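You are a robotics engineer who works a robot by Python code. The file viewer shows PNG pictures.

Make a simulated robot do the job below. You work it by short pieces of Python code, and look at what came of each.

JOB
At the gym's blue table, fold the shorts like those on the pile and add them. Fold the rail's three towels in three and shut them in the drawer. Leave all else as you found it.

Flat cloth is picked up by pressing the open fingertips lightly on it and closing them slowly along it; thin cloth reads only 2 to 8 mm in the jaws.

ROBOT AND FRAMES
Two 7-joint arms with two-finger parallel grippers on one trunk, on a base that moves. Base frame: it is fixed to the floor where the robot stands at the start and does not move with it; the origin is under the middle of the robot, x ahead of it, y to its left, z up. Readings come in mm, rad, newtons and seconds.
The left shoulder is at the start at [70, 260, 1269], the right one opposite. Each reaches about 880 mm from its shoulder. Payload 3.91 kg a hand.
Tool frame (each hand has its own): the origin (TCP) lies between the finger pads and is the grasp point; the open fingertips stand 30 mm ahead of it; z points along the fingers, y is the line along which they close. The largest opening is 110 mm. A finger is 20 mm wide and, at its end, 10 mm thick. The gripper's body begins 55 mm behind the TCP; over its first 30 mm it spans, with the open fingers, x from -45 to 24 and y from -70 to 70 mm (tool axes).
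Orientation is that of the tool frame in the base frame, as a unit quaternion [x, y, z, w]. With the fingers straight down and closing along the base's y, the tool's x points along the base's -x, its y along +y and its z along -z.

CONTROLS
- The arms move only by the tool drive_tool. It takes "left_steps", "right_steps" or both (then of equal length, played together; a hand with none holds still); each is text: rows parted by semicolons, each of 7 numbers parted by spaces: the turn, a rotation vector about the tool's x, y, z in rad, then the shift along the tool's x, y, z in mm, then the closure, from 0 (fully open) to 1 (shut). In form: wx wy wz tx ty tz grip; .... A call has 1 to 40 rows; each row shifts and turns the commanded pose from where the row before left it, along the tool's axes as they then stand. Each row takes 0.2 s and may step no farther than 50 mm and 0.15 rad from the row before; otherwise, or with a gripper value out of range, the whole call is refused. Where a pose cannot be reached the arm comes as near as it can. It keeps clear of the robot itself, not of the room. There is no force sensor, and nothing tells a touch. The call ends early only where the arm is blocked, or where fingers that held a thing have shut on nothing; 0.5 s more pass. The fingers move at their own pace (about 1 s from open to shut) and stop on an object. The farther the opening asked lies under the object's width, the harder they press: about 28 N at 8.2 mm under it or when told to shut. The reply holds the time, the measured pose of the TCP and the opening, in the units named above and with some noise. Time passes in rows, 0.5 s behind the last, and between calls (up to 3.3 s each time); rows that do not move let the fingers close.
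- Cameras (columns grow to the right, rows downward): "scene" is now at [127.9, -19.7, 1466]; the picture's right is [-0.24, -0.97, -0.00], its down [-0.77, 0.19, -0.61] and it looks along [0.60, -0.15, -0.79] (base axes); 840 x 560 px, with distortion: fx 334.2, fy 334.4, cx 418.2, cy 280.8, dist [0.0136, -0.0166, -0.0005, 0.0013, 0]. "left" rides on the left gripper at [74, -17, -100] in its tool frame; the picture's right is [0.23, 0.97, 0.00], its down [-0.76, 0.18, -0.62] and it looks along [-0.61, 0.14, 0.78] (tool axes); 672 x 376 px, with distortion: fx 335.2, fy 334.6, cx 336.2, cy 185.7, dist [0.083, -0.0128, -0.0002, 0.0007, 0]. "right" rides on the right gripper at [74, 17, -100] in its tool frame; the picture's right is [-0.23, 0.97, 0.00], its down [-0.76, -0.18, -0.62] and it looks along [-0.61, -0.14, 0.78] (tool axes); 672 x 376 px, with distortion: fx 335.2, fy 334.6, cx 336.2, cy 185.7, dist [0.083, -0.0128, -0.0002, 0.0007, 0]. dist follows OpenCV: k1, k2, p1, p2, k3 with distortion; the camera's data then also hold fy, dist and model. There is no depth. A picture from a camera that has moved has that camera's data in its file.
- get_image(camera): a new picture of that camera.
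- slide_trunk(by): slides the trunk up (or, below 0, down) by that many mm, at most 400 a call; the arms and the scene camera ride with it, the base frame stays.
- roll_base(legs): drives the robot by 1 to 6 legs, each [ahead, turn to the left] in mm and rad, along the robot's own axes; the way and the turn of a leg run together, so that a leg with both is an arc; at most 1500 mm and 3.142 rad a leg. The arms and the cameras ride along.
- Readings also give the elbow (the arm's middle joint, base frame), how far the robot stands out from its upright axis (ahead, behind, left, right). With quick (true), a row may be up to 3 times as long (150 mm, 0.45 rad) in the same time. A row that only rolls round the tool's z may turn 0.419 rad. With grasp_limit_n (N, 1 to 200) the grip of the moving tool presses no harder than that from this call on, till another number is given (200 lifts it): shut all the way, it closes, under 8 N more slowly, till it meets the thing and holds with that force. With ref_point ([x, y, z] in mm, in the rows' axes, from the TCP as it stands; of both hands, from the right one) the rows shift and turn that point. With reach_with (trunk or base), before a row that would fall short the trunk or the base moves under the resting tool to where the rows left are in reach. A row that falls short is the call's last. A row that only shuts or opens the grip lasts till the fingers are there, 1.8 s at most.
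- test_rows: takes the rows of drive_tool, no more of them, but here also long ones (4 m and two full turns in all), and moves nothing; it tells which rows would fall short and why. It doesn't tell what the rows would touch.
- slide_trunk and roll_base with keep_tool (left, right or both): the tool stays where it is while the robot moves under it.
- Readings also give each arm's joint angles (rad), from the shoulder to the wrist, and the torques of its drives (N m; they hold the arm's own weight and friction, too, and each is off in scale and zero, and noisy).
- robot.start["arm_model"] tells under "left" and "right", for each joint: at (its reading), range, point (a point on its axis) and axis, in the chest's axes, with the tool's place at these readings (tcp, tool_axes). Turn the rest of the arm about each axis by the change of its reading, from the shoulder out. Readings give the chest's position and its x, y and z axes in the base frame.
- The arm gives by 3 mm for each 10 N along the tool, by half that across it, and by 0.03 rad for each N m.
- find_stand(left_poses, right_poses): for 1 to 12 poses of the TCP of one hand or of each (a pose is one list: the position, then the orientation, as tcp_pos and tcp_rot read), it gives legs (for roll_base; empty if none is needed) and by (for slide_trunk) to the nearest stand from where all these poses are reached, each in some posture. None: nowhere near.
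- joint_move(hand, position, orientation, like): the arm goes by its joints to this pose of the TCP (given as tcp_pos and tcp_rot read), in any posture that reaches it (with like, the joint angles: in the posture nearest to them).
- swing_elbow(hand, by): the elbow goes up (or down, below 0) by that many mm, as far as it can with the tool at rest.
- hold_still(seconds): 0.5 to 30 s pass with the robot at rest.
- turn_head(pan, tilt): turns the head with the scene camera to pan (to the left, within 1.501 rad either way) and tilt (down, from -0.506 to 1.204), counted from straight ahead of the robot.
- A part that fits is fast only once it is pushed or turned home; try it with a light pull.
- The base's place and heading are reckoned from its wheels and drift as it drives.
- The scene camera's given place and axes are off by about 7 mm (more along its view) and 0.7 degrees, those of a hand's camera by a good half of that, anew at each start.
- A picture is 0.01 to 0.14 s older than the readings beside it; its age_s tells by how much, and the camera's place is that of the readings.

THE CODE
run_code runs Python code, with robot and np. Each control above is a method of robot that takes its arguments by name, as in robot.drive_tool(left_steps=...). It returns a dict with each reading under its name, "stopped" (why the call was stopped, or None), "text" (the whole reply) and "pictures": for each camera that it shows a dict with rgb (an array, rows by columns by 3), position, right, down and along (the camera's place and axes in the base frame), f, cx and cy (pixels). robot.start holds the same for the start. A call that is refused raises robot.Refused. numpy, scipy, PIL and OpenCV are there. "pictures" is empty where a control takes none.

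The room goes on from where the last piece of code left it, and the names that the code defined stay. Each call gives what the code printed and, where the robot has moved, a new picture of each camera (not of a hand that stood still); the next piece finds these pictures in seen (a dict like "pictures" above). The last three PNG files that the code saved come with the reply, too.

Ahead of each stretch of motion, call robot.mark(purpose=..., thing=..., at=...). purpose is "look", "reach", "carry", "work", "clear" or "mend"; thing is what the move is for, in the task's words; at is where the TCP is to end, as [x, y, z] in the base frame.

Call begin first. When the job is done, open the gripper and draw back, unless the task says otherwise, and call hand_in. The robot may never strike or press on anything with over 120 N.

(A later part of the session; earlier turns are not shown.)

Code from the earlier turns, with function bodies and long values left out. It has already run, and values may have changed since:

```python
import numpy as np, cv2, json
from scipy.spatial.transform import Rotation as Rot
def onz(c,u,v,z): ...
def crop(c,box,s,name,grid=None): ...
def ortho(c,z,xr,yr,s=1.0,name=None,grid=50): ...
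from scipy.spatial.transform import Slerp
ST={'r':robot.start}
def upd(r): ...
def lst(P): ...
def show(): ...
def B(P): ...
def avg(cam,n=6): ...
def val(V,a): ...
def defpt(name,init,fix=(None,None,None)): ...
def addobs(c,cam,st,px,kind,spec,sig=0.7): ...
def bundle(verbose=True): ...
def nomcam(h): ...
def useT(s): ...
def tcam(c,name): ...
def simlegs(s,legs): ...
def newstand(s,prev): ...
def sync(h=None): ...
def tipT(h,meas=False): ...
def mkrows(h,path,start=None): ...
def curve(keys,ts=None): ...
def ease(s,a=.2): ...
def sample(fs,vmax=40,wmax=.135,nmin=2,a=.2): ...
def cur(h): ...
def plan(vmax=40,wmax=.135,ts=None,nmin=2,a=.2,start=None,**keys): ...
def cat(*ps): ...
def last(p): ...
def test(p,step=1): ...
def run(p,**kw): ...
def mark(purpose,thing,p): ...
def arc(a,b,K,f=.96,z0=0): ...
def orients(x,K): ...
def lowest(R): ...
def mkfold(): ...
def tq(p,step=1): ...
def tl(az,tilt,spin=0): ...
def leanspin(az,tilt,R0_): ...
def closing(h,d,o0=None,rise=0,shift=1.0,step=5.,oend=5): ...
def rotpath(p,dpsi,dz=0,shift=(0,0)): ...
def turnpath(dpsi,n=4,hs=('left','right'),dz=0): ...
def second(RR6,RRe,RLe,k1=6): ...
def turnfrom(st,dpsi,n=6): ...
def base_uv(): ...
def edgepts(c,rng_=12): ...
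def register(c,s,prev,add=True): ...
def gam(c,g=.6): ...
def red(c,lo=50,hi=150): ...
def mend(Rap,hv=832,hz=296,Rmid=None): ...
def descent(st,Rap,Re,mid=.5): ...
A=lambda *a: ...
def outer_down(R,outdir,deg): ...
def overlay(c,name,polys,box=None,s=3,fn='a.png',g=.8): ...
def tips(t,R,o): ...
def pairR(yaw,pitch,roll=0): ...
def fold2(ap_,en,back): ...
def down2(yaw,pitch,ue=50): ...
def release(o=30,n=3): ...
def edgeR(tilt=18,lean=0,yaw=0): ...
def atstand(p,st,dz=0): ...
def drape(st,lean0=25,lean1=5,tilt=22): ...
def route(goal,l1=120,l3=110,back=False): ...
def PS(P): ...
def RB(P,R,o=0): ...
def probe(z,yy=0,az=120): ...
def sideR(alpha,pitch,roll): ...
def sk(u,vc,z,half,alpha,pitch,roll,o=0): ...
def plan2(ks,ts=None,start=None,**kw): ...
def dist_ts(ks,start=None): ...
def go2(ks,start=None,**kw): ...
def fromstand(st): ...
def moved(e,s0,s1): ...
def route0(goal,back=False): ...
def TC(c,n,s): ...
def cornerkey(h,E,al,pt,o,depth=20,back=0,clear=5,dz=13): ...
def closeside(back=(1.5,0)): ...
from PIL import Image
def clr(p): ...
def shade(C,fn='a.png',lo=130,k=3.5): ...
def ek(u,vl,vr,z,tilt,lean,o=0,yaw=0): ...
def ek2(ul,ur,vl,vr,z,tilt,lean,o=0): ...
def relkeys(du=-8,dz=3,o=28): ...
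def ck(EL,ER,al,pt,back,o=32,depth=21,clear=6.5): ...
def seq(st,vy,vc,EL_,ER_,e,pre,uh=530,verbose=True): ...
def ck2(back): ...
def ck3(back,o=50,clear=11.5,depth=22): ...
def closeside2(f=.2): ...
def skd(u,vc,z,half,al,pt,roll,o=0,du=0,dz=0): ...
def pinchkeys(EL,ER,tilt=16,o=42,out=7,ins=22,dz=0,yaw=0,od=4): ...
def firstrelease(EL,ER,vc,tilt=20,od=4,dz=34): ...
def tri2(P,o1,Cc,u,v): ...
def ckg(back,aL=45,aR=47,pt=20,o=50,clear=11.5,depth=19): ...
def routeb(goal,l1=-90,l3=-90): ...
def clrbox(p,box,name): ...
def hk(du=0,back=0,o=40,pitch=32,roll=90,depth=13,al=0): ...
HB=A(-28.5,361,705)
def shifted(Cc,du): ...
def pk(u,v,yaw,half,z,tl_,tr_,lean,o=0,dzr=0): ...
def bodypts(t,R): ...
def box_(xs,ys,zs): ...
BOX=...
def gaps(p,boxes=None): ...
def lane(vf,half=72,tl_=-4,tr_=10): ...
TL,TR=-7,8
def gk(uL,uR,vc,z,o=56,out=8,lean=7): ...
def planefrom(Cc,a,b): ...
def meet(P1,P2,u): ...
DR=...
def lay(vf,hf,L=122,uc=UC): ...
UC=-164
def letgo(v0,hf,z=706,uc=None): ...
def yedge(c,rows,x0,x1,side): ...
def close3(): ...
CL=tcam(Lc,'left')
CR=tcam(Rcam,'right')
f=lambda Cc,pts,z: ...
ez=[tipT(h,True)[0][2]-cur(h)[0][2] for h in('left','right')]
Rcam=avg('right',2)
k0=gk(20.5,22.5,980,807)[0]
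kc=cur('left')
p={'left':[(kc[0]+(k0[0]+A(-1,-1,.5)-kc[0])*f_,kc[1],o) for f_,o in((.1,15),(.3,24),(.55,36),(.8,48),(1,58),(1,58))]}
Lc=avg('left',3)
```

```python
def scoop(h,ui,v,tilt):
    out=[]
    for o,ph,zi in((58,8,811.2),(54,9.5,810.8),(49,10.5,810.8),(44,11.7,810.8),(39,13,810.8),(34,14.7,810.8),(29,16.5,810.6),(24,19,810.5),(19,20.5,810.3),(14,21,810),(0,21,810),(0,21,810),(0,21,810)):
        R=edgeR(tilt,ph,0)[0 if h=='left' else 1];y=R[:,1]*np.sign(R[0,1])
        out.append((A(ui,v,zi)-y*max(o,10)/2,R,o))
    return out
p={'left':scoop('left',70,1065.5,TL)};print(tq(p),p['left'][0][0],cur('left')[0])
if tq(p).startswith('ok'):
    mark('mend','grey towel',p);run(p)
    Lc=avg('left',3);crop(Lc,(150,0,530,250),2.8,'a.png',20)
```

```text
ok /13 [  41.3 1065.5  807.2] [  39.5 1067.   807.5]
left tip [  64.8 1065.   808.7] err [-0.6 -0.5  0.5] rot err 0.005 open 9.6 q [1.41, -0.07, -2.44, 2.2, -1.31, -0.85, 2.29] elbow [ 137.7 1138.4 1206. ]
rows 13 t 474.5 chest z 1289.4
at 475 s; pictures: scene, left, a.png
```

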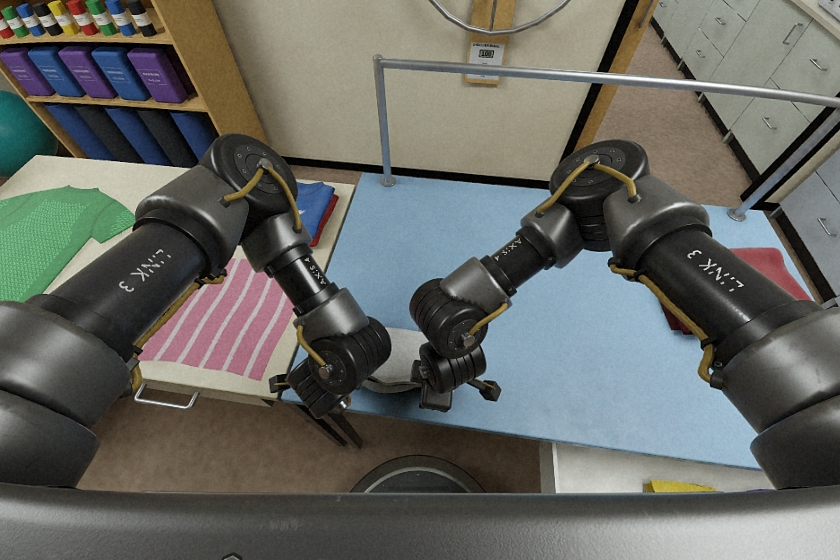

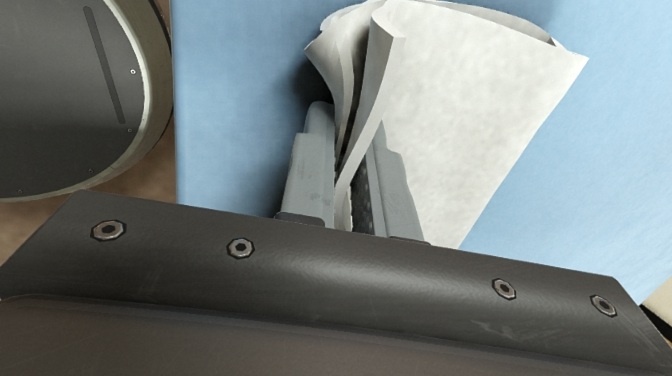

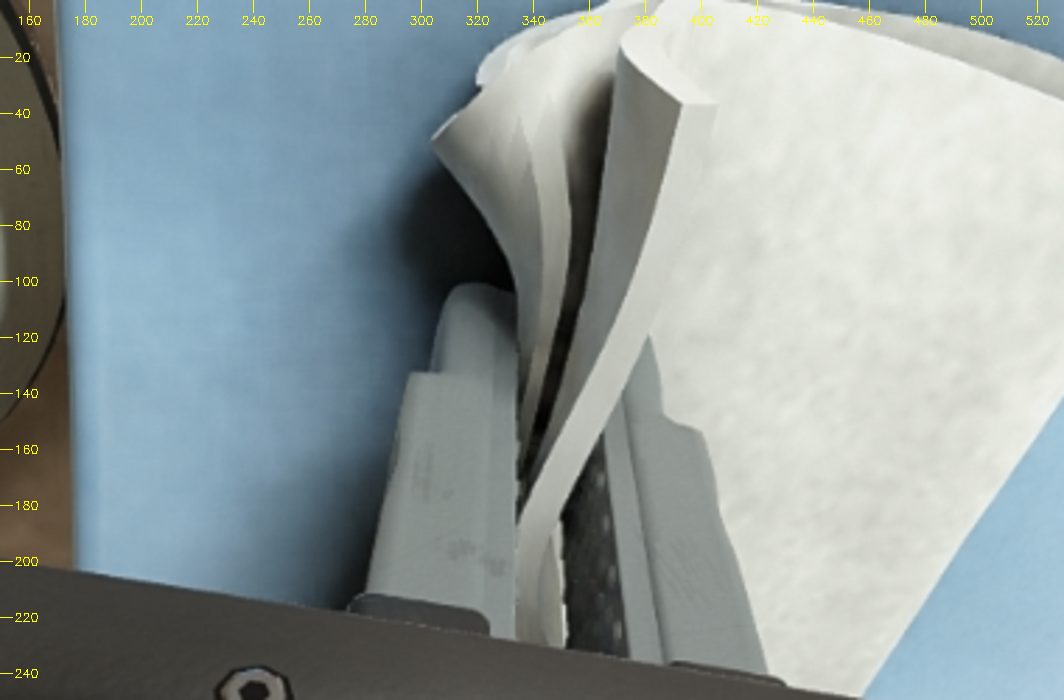

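```python
hf=85;b0=base_uv();st=(b0[0],b0[1],-82)
k=pk(UC,425,-90,hf,975,TL,TR,13);tgt=moved({'left':k[0],'right':k[1]},st,b0)
a1=pk(102,979.5,0,hf,858,TL,TR,15)[0],pk(102,979.5,0,hf,858,TL,TR,9)[1]
p=go2([a1,pk(138,977,0,hf,925,TL,TR,11),(tgt['left'],tgt['right'])],vmax=24,a=.25);print(tq(p),tgt['left'][0],tgt['right'][0])
if tq(p).startswith('ok'):
    mark('carry','grey towel',p);run(p)
    if min(ST['r']['left_opening'],ST['r']['right_opening'])>5:
        robot.mark(purpose='carry',thing='grey towel',at=lst(B(A(UC-hf,425,1000))))
        r=upd(robot.roll_base(legs=[[0,round(float(np.radians(-82-base_uv()[2])),4)]]));S=avg('scene',5);register(S,'s20','s19');sync();show()
        C=tcam(S,'scene');overlay(S,'scene',DR,(260,190,560,470),3.6,'a.png',.9)
```

```text
ok /12 [ 175.2 1054.4  975. ] [174.4 884.4 975. ]
left tip [ 175.9 1054.   974.8] err [ 0.7 -0.4 -0.2] rot err 0.005 open 9.3 q [1.87, 0.16, -2.09, 2.12, -1.19, -0.17, 1.77] elbow [ 124.6 1215.8 1384. ]
right tip [174.2 885.2 975.2] err [-0.2  0.8  0.2] rot err 0.005 open 10.2 q [1.78, 0.11, -1.94, 2.13, -1.17, -0.26, 2.11] elbow [ 208.6  656.4 1357.1]
rows 12 t 477.2 chest z 1287.6
reg s20 [-19.2, 619.9, -493.57] {'F': (13, -0.0), 'B': (15, -0.01), 'R': (6, -0.04), 'L': (0, 0.0)} base [-263.7  867.1  -82.5]
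t 481.9 base [661.9, 412.1, -1.774] chest [656.0, 412.0, 1287.6]
left tcp [ 683.3  -60.  1003.4] uv [ -82.7  430.3 1003.4] z [0.12, -0.22, -0.97] y [-0.01, -0.98, 0.22] open 9.0 q [1.87, 0.16, -2.08, 2.12, -1.19, -0.18, 1.77]
right tcp [ 523.6   -2.9 1003.5] uv [-252.3  431.7 1003.5] z [0.13, -0.23, -0.97] y [0.01, 0.97, -0.23] open 9.1 q [1.78, 0.11, -1.94, 2.12, -1.17, -0.26, 2.1]
at 482 s; pictures: scene, right, left, a.png
```

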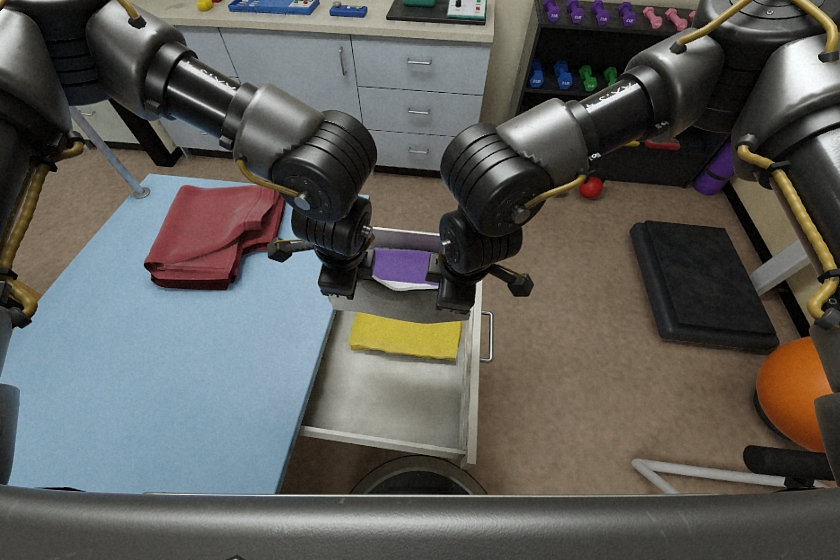

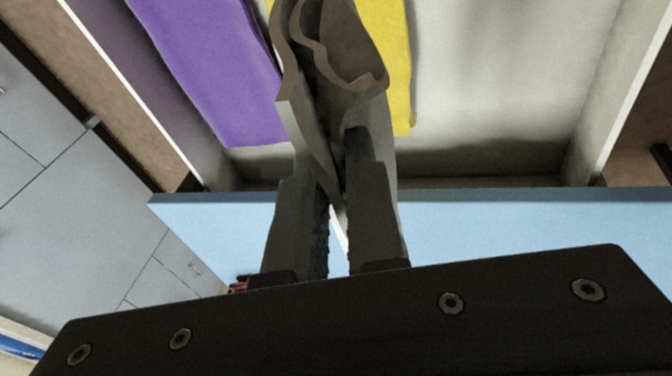

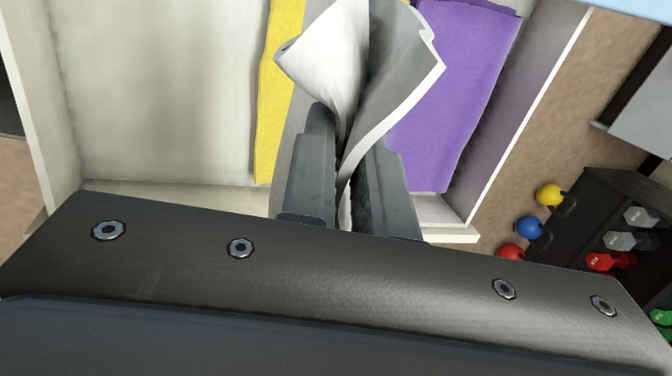

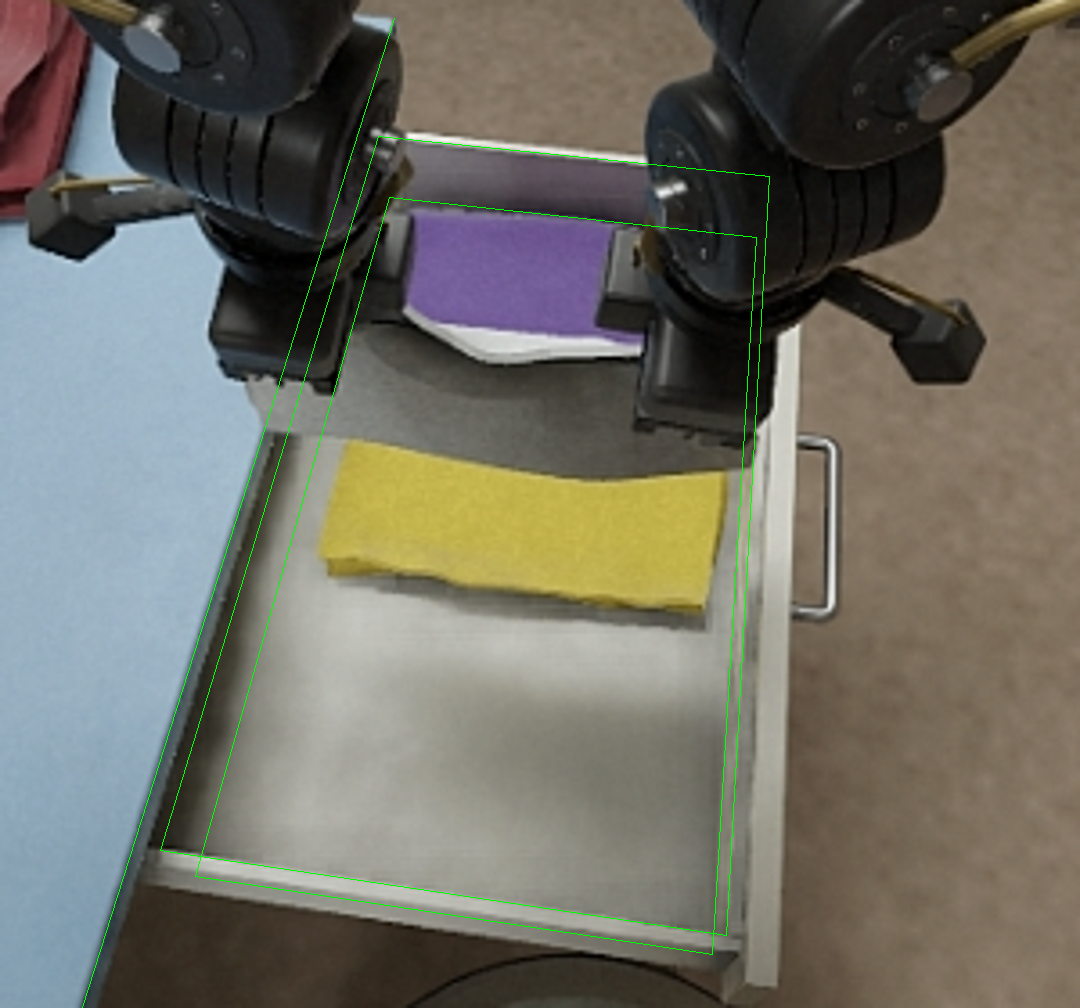

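```python
hf=85.3
ks=[pk(UC,436,-90,hf,870,TL,TR,15),pk(UC,438,-90,hf,800,TL,TR,16),pk(UC,478,-90,hf,776,TL,TR,15),pk(UC,545,-90,hf,712,TL,TR,13)]
p=go2(ks,vmax=22,a=.2)
z=706;ks=[pk(UC,551,-90,hf,z+3,TL,TR,13),pk(UC,557,-90,hf,z,TL,TR,13),pk(UC,562,-90,hf,z,TL,TR,13,18),pk(UC,569,-90,hf,z,TL,TR,12,28),pk(UC,577,-90,hf,z+1,TL,TR,11,38),pk(UC,585,-90,hf,z+4,TL,TR,9,43),pk(UC,590,-90,hf,z+12,TL,TR,7,44)]
lg3={'left':[k[0] for k in ks],'right':[k[1] for k in ks]}
print(tq(cat(p,lg3)),gaps(p),gaps(lg3))
if tq(cat(p,lg3)).startswith('ok'):
    mark('carry','grey towel',p);run(p)
    S=avg('scene',5);C=tcam(S,'scene');crop(gam(S,.9),(280,280,520,470),4.4,'a.png',20)
```

```text
ok /28 {'l-table': 24, 'l-lwall': 26, 'r-panel': 34, 'r-fwall': 42, 'r-lwall': 28} {'l-table': 18, 'l-lwall': 4, 'r-panel': 28, 'r-fwall': 38, 'r-lwall': 4}
left tip [-78.7 545.2 712.2] err [0.  0.2 0.2] rot err 0.006 open 9.0 q [1.13, 0.15, -2.22, 1.87, -1.15, -0.84, 1.67] elbow [  78.2  505.4 1110. ]
right tip [-248.8  545.2  712.3] err [0.5 0.2 0.3] rot err 0.002 open 9.1 q [1.11, -0.01, -2.22, 1.81, -0.98, -0.86, 1.88] elbow [-440.5  441.3 1102. ]
rows 21 t 486.6 chest z 1288.5
at 487 s; pictures: scene, right, left, a.png
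```

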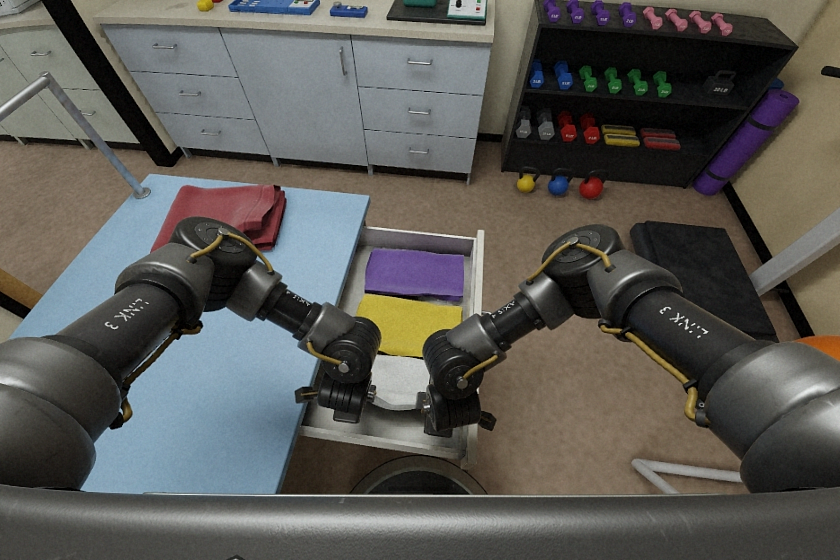

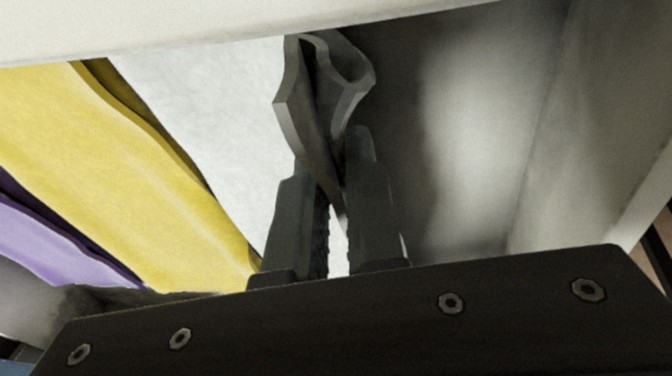

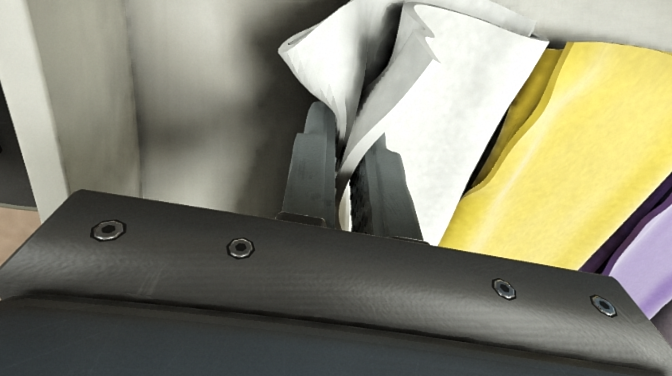

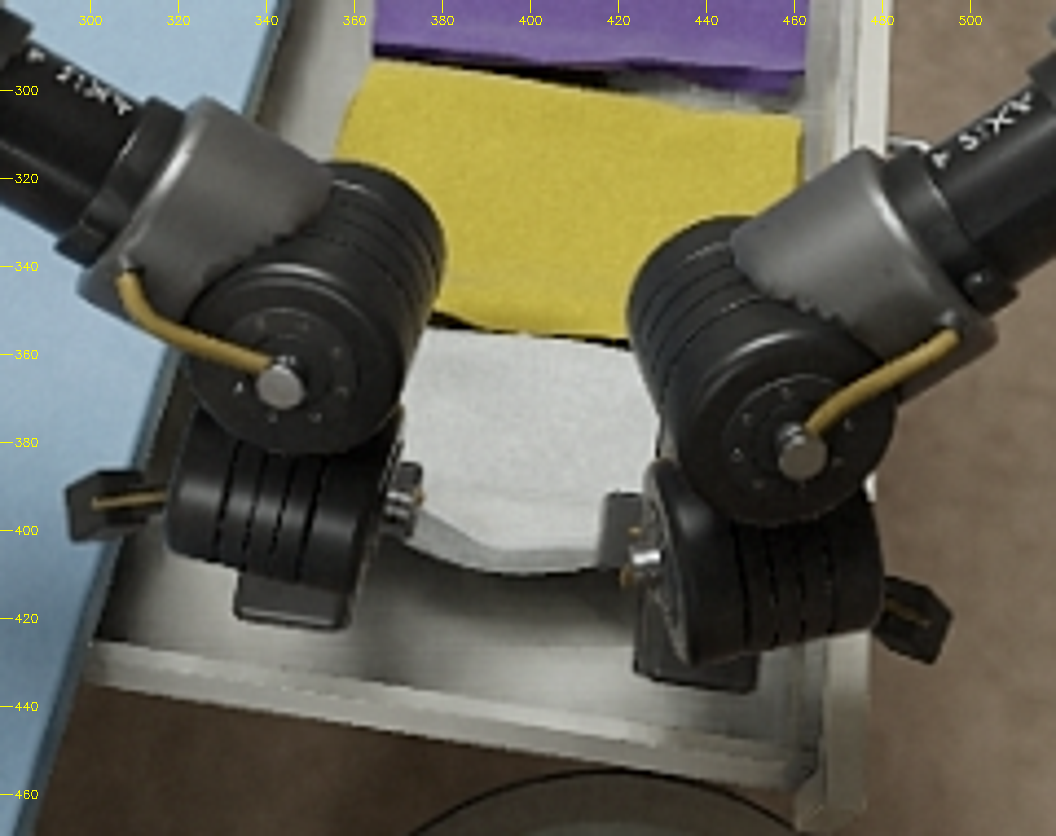

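```python
import inspect
print(base_uv())
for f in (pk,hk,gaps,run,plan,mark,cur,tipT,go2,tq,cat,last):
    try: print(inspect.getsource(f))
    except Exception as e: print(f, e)
print(type(lg3), lg3.keys() if hasattr(lg3,'keys') else len(lg3))
print(tipT('left'),tipT('right'))
```

```text
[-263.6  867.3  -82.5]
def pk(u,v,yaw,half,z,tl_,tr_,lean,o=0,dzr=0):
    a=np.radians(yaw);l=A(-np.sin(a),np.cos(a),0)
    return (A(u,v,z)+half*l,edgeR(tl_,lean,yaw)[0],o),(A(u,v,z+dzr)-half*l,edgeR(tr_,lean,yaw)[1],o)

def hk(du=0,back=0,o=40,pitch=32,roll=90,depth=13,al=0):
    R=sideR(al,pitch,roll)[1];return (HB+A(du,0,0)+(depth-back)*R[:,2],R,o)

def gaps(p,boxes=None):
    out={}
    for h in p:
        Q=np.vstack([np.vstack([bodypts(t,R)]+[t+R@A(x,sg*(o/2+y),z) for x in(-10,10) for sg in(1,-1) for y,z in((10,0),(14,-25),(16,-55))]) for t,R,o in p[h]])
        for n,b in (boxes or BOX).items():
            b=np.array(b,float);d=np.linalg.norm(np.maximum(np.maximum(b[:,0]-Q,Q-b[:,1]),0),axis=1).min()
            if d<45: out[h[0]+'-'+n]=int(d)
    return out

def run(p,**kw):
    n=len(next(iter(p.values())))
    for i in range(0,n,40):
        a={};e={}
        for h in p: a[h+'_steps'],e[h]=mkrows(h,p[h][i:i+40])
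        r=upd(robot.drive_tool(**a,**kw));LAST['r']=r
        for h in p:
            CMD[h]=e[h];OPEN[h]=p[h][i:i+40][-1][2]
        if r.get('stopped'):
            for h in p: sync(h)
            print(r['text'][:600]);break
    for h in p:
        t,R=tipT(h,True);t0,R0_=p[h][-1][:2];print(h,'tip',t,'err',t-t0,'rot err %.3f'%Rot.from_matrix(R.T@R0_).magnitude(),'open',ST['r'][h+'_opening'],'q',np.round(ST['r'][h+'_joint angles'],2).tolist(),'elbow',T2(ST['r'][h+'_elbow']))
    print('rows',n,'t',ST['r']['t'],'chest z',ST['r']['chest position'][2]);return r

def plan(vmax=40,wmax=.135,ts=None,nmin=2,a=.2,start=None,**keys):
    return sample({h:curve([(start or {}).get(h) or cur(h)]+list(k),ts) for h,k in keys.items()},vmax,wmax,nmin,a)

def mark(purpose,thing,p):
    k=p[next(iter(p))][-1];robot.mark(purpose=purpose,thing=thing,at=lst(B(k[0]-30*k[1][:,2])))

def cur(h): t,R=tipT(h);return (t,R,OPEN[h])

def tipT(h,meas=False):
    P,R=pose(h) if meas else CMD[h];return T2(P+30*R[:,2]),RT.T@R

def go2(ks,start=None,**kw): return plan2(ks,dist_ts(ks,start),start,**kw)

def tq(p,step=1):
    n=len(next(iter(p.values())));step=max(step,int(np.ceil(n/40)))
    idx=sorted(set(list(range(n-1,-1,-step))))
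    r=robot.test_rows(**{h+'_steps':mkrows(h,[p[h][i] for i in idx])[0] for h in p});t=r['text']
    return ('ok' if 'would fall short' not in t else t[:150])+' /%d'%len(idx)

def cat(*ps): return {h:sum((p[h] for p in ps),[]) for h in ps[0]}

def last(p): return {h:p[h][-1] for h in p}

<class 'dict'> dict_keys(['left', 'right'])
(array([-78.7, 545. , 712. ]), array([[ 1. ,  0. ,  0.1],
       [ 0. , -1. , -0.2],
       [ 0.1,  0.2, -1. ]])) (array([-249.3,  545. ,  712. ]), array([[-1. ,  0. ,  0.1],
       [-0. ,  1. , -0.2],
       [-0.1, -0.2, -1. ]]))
at 487 s; pictures: none, as the robot has not moved
```

```python
for h in lg3:
    print(h)
    for t,R,o in lg3[h]: print(np.round(t,1),np.round(R[:,2],2),round(o,1))
print(gaps(lg3))
print(BOX)
from PIL import Image
for c in ('scene','left','right'):
    r=robot.get_image(camera=c); Image.fromarray(r['pictures'][c]['rgb']).save(f'now_{c}.png')
```

```text
left
[-78.7 551.  709. ] [ 0.1 -0.2 -1. ] 0
[-78.7 557.  706. ] [ 0.1 -0.2 -1. ] 0
[-78.7 562.  706. ] [ 0.1 -0.2 -1. ] 18
[-78.7 569.  706. ] [ 0.1 -0.2 -1. ] 28
[-78.7 577.  707. ] [ 0.1 -0.2 -1. ] 38
[-78.7 585.  710. ] [ 0.1 -0.2 -1. ] 43
[-78.7 590.  718. ] [ 0.1 -0.1 -1. ] 44
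right
[-249.3  551.   709. ] [ 0.1 -0.2 -1. ] 0
[-249.3  557.   706. ] [ 0.1 -0.2 -1. ] 0
[-249.3  562.   706. ] [ 0.1 -0.2 -1. ] 18
[-249.3  569.   706. ] [ 0.1 -0.2 -1. ] 28
[-249.3  577.   707. ] [ 0.1 -0.2 -1. ] 38
[-249.3  585.   710. ] [ 0.1 -0.1 -1. ] 43
[-249.3  590.   718. ] [ 0.1 -0.1 -1. ] 44
{'l-table': 18, 'l-lwall': 4, 'r-panel': 28, 'r-fwall': 38, 'r-lwall': 4}
{'table': ((0, 699), (0, 1181), (768, 801)), 'panel': ((-345, -328), (66, 656), (660, 768)), 'fwall': ((-328, -317), (76, 645), (660, 747)), 'lwall': ((-328, 0), (633, 645), (660, 747)), 'rwall': ((-328, 0), (75, 87), (660, 747))}
at 487 s; pictures: now_scene.png, now_left.png, now_right.png
```

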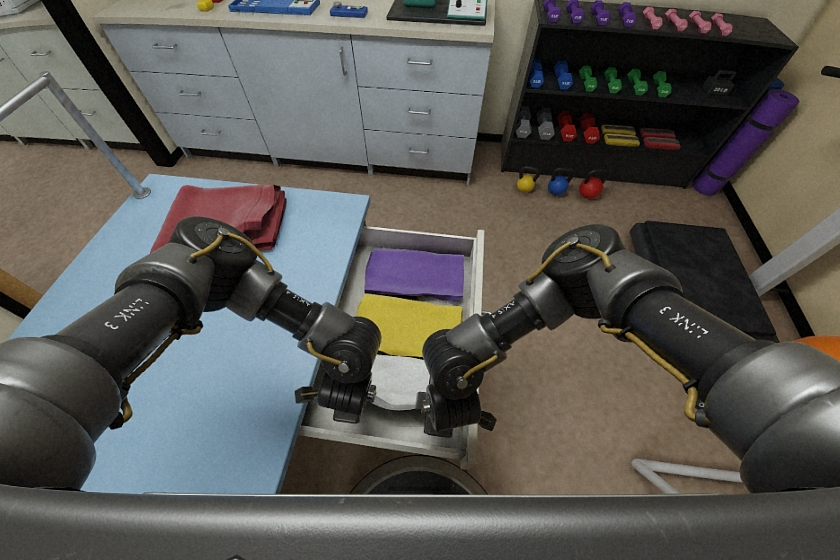

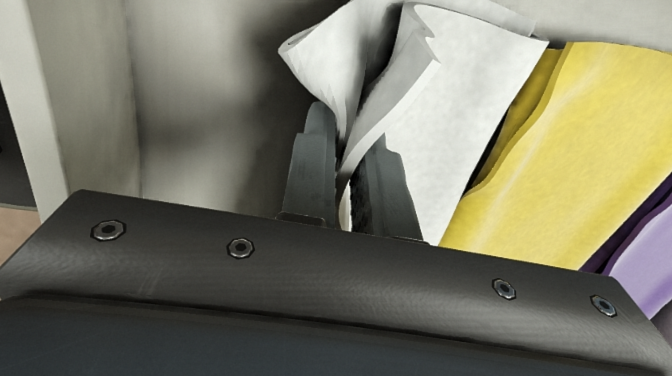

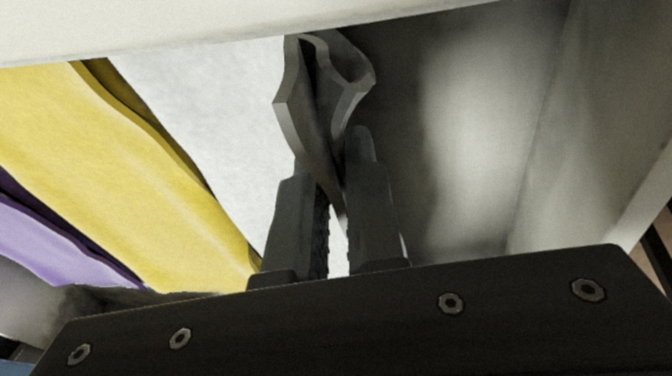

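```python
lg4={h:[(t-A(0,dv,0),R,o) for (t,R,o),dv in zip(lg3[h],(0,0,0,0,1,3,4))] for h in lg3}
print(gaps(lg4),tq(lg4))
mark('clear','grey towel',lg4);r=run(lg4)
```

```text
{'l-table': 18, 'l-lwall': 8, 'r-panel': 28, 'r-fwall': 38, 'r-lwall': 8} ok /7
left tip [-78.1 586.5 717.7] err [ 0.6  0.5 -0.3] rot err 0.005 open 43.5 q [1.11, 0.15, -2.21, 1.94, -1.23, -0.78, 1.76] elbow [  78.2  508.6 1104. ]
right tip [-248.8  586.4  717.8] err [ 0.5  0.4 -0.2] rot err 0.003 open 43.3 q [1.04, 0.02, -2.13, 1.87, -1.07, -0.83, 1.91] elbow [-451.1  450.3 1082. ]
rows 7 t 488.3 chest z 1287.4
at 488 s; pictures: scene, right, left
```

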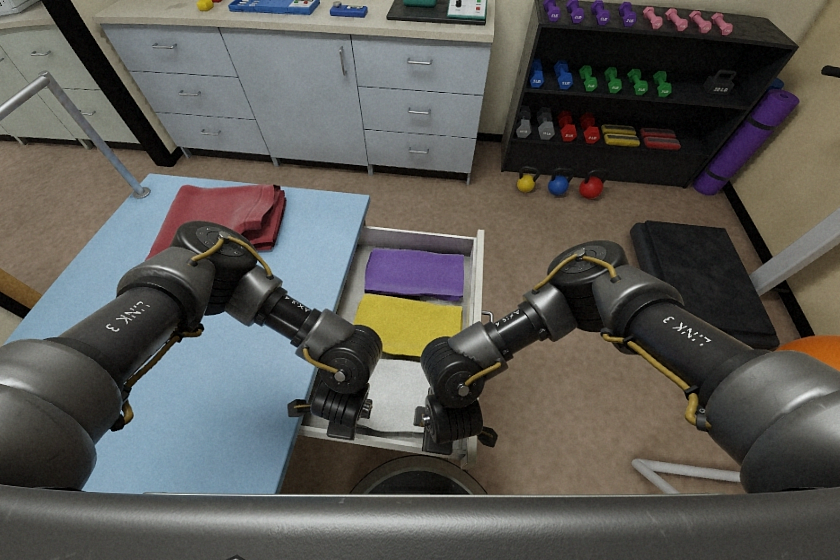

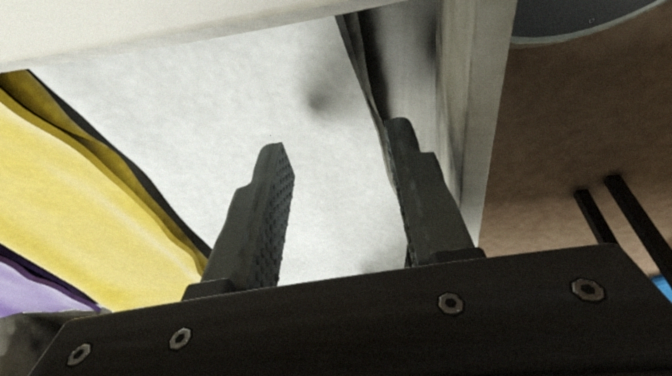

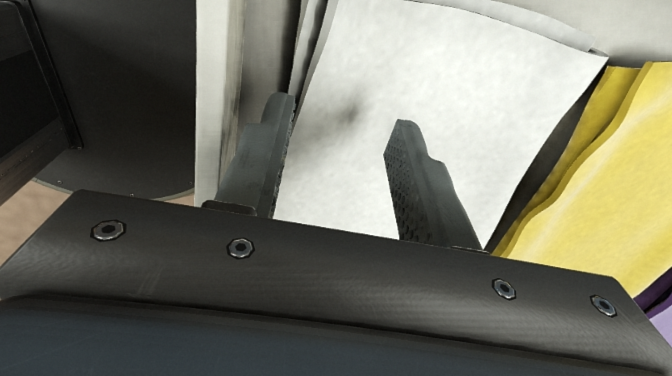

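```python
print(HB, hk(du=-350,back=50,o=30,depth=16))
```

```text
[-28.5 361.  705. ] (array([-407.3,  361. ,  723. ]), array([[-0. , -0.5,  0.8],
       [-1. ,  0. ,  0. ],
       [-0. , -0.8, -0.5]]), 30)
at 488 s; pictures: none, as the robot has not moved
```

```python
up=pk(UC-6,575,-90,hf,800,TL,TR,8,44)
for al in (0,-15,-30):
  for pitch in (32,45):
    ks=[up[1],(A(-330,520,880),Rot.from_matrix(up[1][1]).as_matrix(),40)]
    pre=hk(du=-350,back=50,o=30,depth=16,al=al,pitch=pitch)
    print(al,pitch,'angle',np.degrees(Rot.from_matrix(up[1][1].T@pre[1]).magnitude()).round(), pre[1][:,2].round(2))
    p=cat(plan(right=[up[1],(A(-330,510,860),Rot.from_matrix(up[1][1]).as_matrix(),40),pre]))
    q=plan(right=[hk(du=-350,o=0,depth=16,al=al,pitch=pitch),hk(du=0,o=0,depth=16,al=al,pitch=pitch)],start=last(p))
    print(tq(cat(p,q)))
```

```text
0 32 angle 96.0 [ 0.8  0.  -0.5]
right hand would fall short: row 31 (row 31: the arm is stretched; short by 10.0 mm and 0.0 rad; the last pose is in reach with the trunk moved by -10 /31
0 45 angle 93.0 [ 0.7  0.  -0.7]
ok /30
-15 32 angle 84.0 [ 0.8 -0.2 -0.5]
ok /28
-15 45 angle 79.0 [ 0.7 -0.2 -0.7]
ok /40
-30 32 angle 73.0 [ 0.7 -0.4 -0.5]
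ok /38
-30 45 angle 67.0 [ 0.6 -0.3 -0.7]
ok /36
at 488 s; pictures: scene
```

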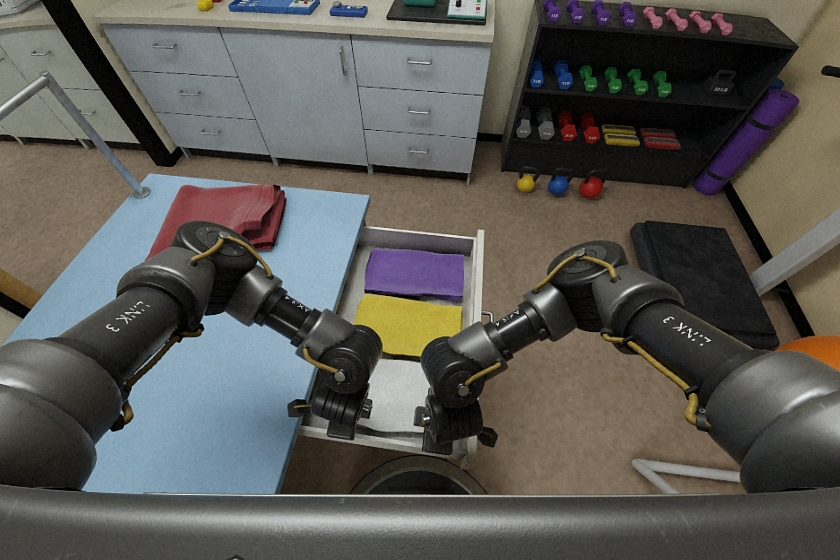

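```python
AL=-14
pre=hk(du=-350,back=50,o=28,depth=16,al=AL)
def mixR(a,b,s): return Slerp([0,1],Rot.from_matrix([a,b]))(s).as_matrix()
up=pk(UC-4,576,-90,hf,800,TL,TR,8,44)
Lrest=(A(-40,660,950),up[0][1],60)
Lk=[up[0],(A(-70,600,890),up[0][1],50),(A(-48,645,940),up[0][1],58),Lrest]
Rk=[up[1],(A(-320,515,850),mixR(up[1][1],pre[1],.3),40),(A(-428,405,795),mixR(up[1][1],pre[1],.85),32),pre]
ks=list(zip(Lk,Rk))
po=go2(ks)
print(len(po['right']),gaps(po),tq(po))
for t,R,o in po['right']: print(np.round(t),np.round(R[:,2],2),round(o))
# closing clearances
BC={'table':BOX['table'],'panel':((6,23),(66,656),(660,768))}
print(gaps({'right':[hk(du=0,o=28,depth=16,al=AL),hk(du=0,o=11,depth=16,al=AL)]},BC))
q=plan(right=[hk(du=-350,o=28,depth=16,al=AL),hk(du=15,o=0,depth=16,al=AL)],start=last(po))
print(tq(cat({'right':po['right']},q)))
# split for marks: the lift is the clearing part
i=[k for k,(t,R,o) in enumerate(po['right']) if t[2]>795][0];print(i)
```

```text
23 {'l-table': 40, 'l-lwall': 8, 'r-lwall': 8} left hand would fall short: row 11, 12, 13, 14, 15, 16, 17, 18, 19, 20, 21 (row 11: joint 3, 4 at its end (1 is at the shoulder); short by 11.0 mm and /23
[-249.  586.  722.] [ 0.1 -0.1 -1. ] 44
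[-249.  586.  733.] [ 0.1 -0.1 -1. ] 44
[-250.  584.  752.] [ 0.1 -0.1 -1. ] 44
[-251.  582.  775.] [ 0.1 -0.1 -1. ] 44
[-253.  577.  798.] [ 0.1 -0.1 -1. ] 44
[-259.  569.  814.] [ 0.1 -0.2 -1. ] 43
[-273.  556.  829.] [ 0.2 -0.2 -1. ] 42
[-292.  540.  841.] [ 0.2 -0.2 -0.9] 41
[-310.  524.  849.] [ 0.3 -0.3 -0.9] 41
[-326.  510.  850.] [ 0.4 -0.3 -0.9] 40
[-342.  496.  848.] [ 0.4 -0.3 -0.9] 39
[-359.  483.  845.] [ 0.5 -0.3 -0.8] 38
[-376.  469.  839.] [ 0.5 -0.3 -0.8] 37
[-393.  456.  832.] [ 0.6 -0.3 -0.8] 36
[-407.  442.  824.] [ 0.6 -0.3 -0.7] 35
[-419.  429.  815.] [ 0.7 -0.3 -0.7] 34
[-426.  416.  804.] [ 0.7 -0.3 -0.6] 33
[-428.  403.  793.] [ 0.8 -0.3 -0.6] 32
[-424.  390.  773.] [ 0.8 -0.2 -0.6] 30
[-418.  380.  752.] [ 0.8 -0.2 -0.6] 29
[-412.  374.  736.] [ 0.8 -0.2 -0.5] 29
[-408.  369.  726.] [ 0.8 -0.2 -0.5] 28
[-406.  368.  723.] [ 0.8 -0.2 -0.5] 28
{'r-table': 38, 'r-panel': 6}
ok /27
4
at 488 s; pictures: scene
```

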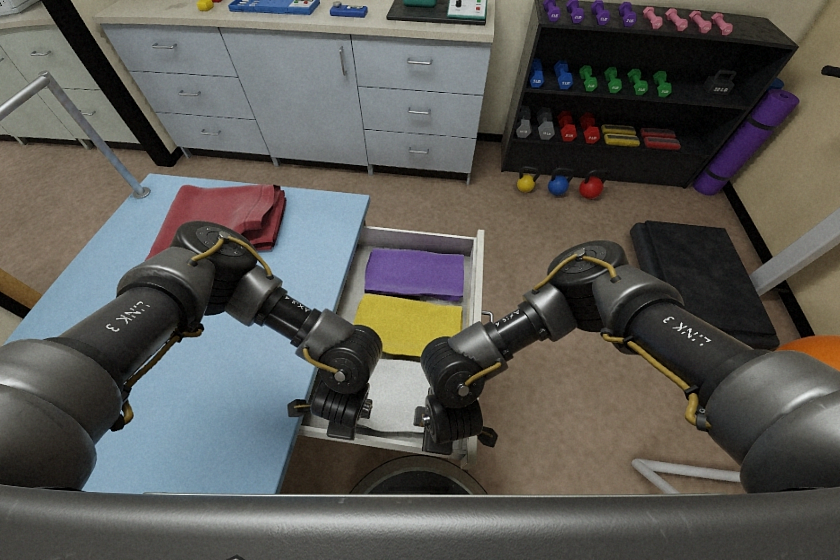

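```python
Ls=(A(-72,570,835),up[0][1],50);Rs=(A(-262,566,825),mixR(up[1][1],pre[1],.04),44)
p1=go2([(( A(-80,582,770),up[0][1],44),(A(-251,582,765),up[1][1],44)),(Ls,Rs)])
for Lr in (A(30,570,920),A(40,590,900)):
    Lrest=(Lr,up[0][1],60)
    Lk=[((Ls[0]+Lr)/2+A(-15,0,15),up[0][1],54),(Lr+A(-10,0,-3),up[0][1],59),Lrest]
    Rk=[(A(-335,503,845),mixR(up[1][1],pre[1],.35),40),(A(-424,405,790),mixR(up[1][1],pre[1],.87),32),pre]
    p2=go2(list(zip(Lk,Rk)),start=last(p1))
    print(len(p1['right']),len(p2['right']),gaps(p1),gaps(p2),tq(cat(p1,p2)))
```

```text
4 15 {'l-lwall': 15, 'r-lwall': 13} {} left hand would fall short: row 14, 16 (row 14: joint 3, 4 at its end (1 is at the shoulder); short by 10.0 mm and 0.0 rad; the last pose is in reach  /19
4 15 {'l-lwall': 15, 'r-lwall': 13} {} left hand would fall short: row 12, 13, 14, 16 (row 12: joint 3, 4 at its end (1 is at the shoulder); short by 8.0 mm and 0.0 rad; the last pose is in /19
at 488 s; pictures: scene
```

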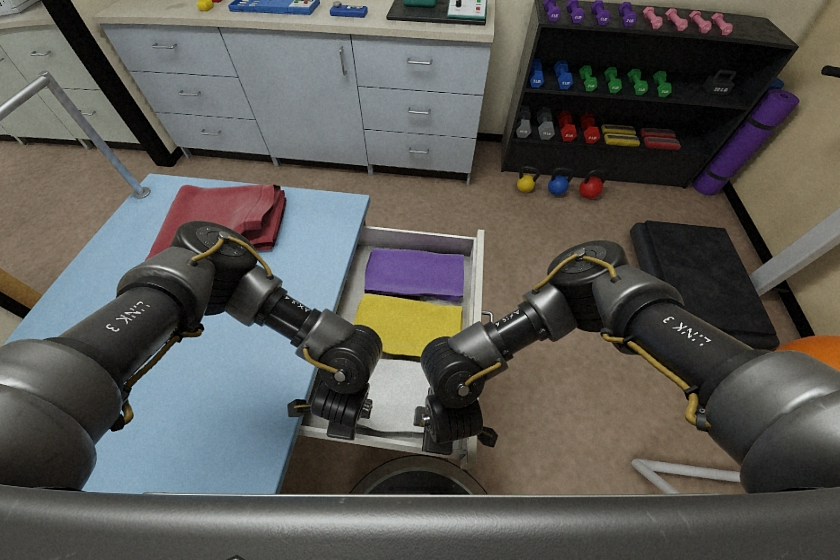

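```python
for Lr,lean in ((A(60,530,900),12),(A(70,520,900),20),(A(60,540,890),8),(A(90,520,890),10)):
    RL=edgeR(TL,lean,-90)[0]
    Ls=(A(-72,562,830),up[0][1],50)
    p1=go2([(( A(-80,580,770),up[0][1],44),(A(-251,582,765),up[1][1],44)),(Ls,Rs)])
    Lrest=(Lr,RL,60)
    Lk=[((Ls[0]+Lr)/2+A(-25,0,15),mixR(up[0][1],RL,.4),54),(Lr+A(-12,2,-2),mixR(up[0][1],RL,.9),59),Lrest]
    p2=go2(list(zip(Lk,Rk)),start=last(p1))
    print(Lr,lean,len(p1['right']),len(p2['right']),gaps(p1),gaps(p2),tq(cat(p1,p2)))
```

```text
[ 60. 530. 900.] 12 4 15 {'l-lwall': 15, 'r-lwall': 12} {} ok /19
[ 70. 520. 900.] 20 4 15 {'l-lwall': 15, 'r-lwall': 12} {} ok /19
[ 60. 540. 890.] 8 4 15 {'l-lwall': 15, 'r-lwall': 12} {} ok /19
[ 90. 520. 890.] 10 4 15 {'l-lwall': 15, 'r-lwall': 12} {} ok /19
at 488 s; pictures: scene
```

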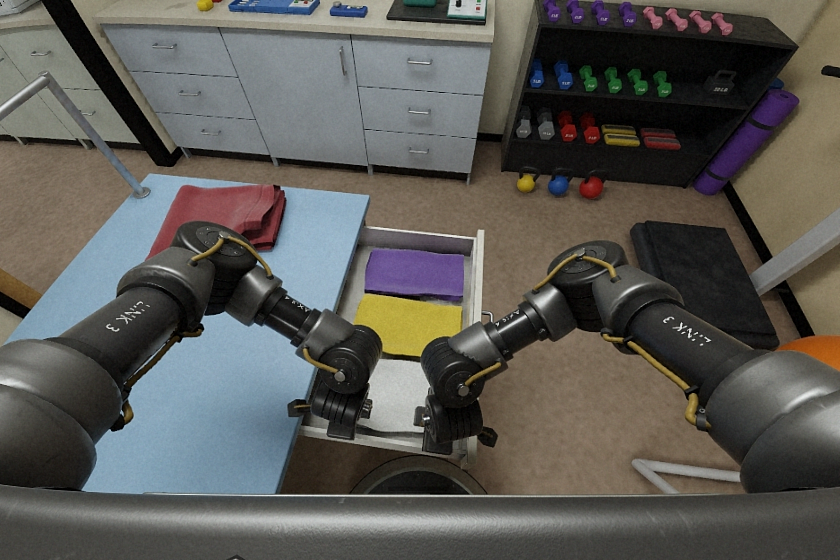

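```python
Ls=(A(-76,562,830),up[0][1],50)
p1=go2([(( A(-81,580,770),up[0][1],44),(A(-251,582,765),up[1][1],44)),(Ls,Rs)],nmin=5)
print(gaps(p1))
mark('clear','grey towel',p1);r=run(p1)
```

```text
{'l-lwall': 10, 'r-lwall': 9}
left tip [-75.6 562.5 829.8] err [ 0.4  0.5 -0.2] rot err 0.002 open 50.4 q [1.45, 0.05, -2.24, 2.25, -1.29, -0.57, 2.09] elbow [  47.2  460.7 1222. ]
right tip [-261.5  566.6  825. ] err [0.5 0.6 0. ] rot err 0.003 open 43.3 q [1.34, -0.06, -2.13, 2.21, -1.26, -0.74, 2.34] elbow [-415.4  411.9 1185. ]
rows 5 t 490.0 chest z 1287.8
at 490 s; pictures: scene, right, left
```

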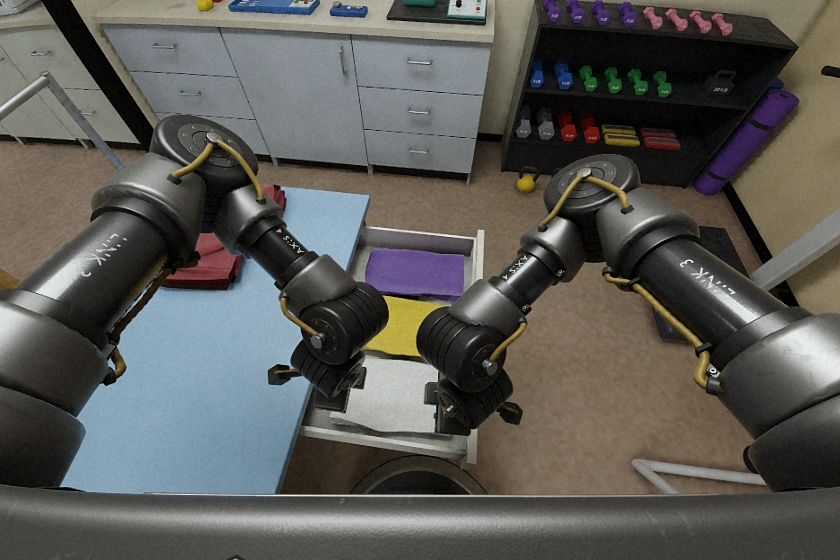

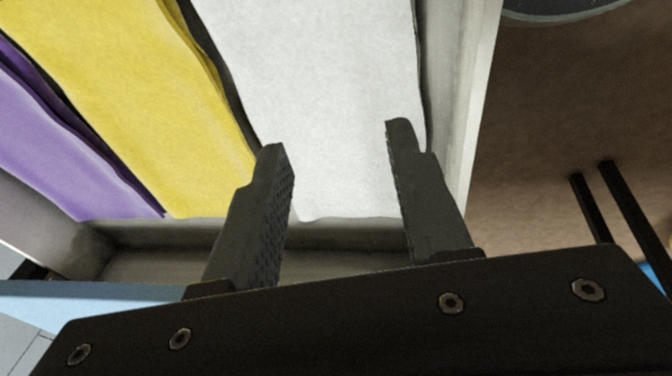

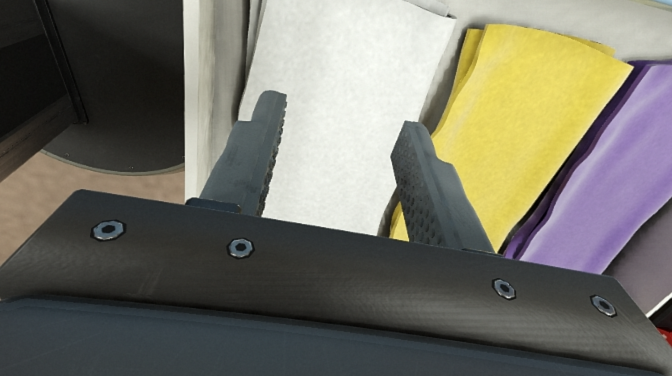

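```python
Lr=A(60,535,895);RL=edgeR(TL,12,-90)[0];Lrest=(Lr,RL,60)
Lk=[((Ls[0]+Lr)/2+A(-25,0,15),mixR(up[0][1],RL,.4),54),(Lr+A(-12,2,-2),mixR(up[0][1],RL,.9),59),Lrest]
p2=go2(list(zip(Lk,Rk)))
g=gaps(p2);t=tq(p2);print(g,t)
if t.startswith('ok') and not g:
    mark('reach','drawer handle',{'right':p2['right']});r=run(p2)
```

```text
{} ok /15
left tip [ 60.6 535.2 894.5] err [ 0.6  0.2 -0.5] rot err 0.006 open 59.4 q [1.68, 0.53, -2.31, 2.43, -1.17, -0.62, 1.7] elbow [ 217.5  519.  1302. ]
right tip [-406.1  368.4  722.8] err [ 0.4  0.5 -0.3] rot err 0.004 open 28.2 q [0.74, 0.82, -1.74, 1.37, 0.04, 0.36, -0.77] elbow [-740.8  546.4 1076. ]
rows 15 t 494.0 chest z 1286.9
at 494 s; pictures: scene, right, left
```

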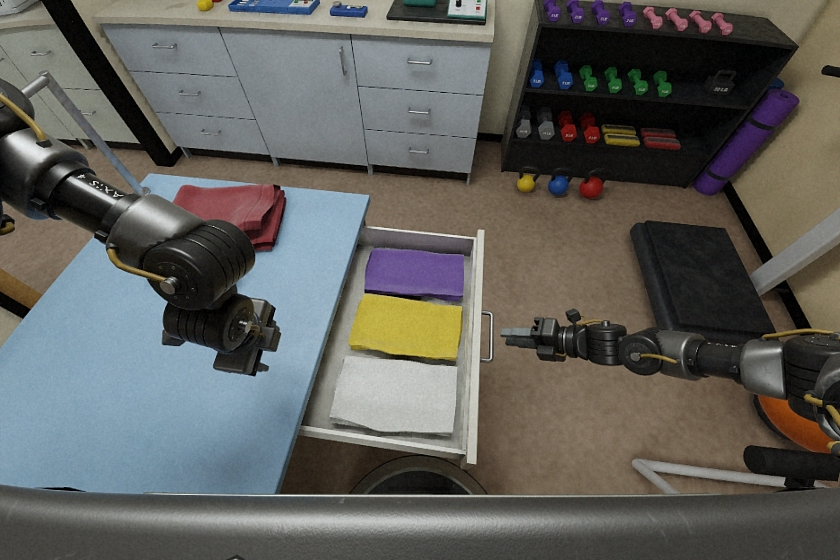

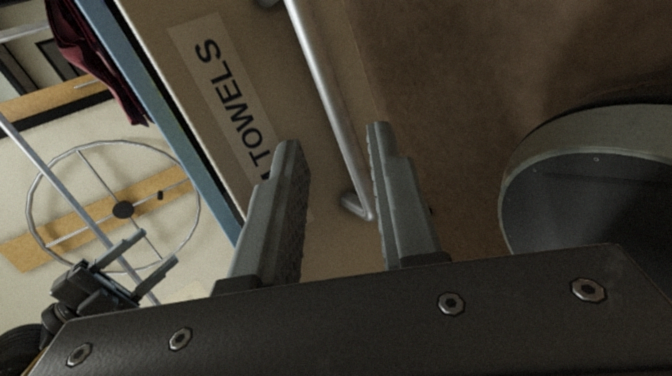

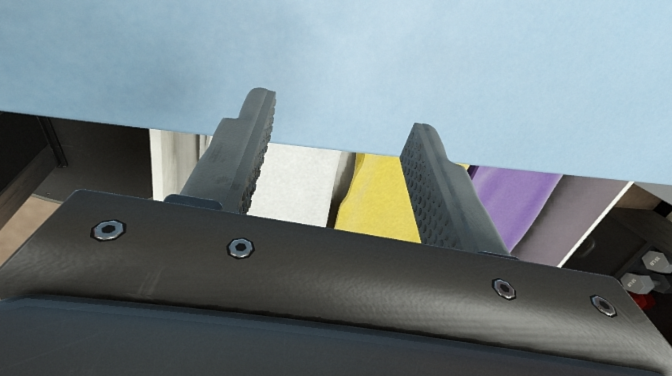

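```python
S=avg('scene');Rr=avg('right')
C=tcam(S,'scene')
ortho(C,685,(-420,60),(40,700),1.6,'o.png')
bar=np.array([[HB[0]-350,v,705] for v in (295,427)])
overlay(Rr,'right',[bar],s=2,fn='a.png')
overlay(S,'scene',[bar],box=(290,210,570,480),s=4,fn='b.png')
```

```text
at 494 s; pictures: o.png, a.png, b.png
```

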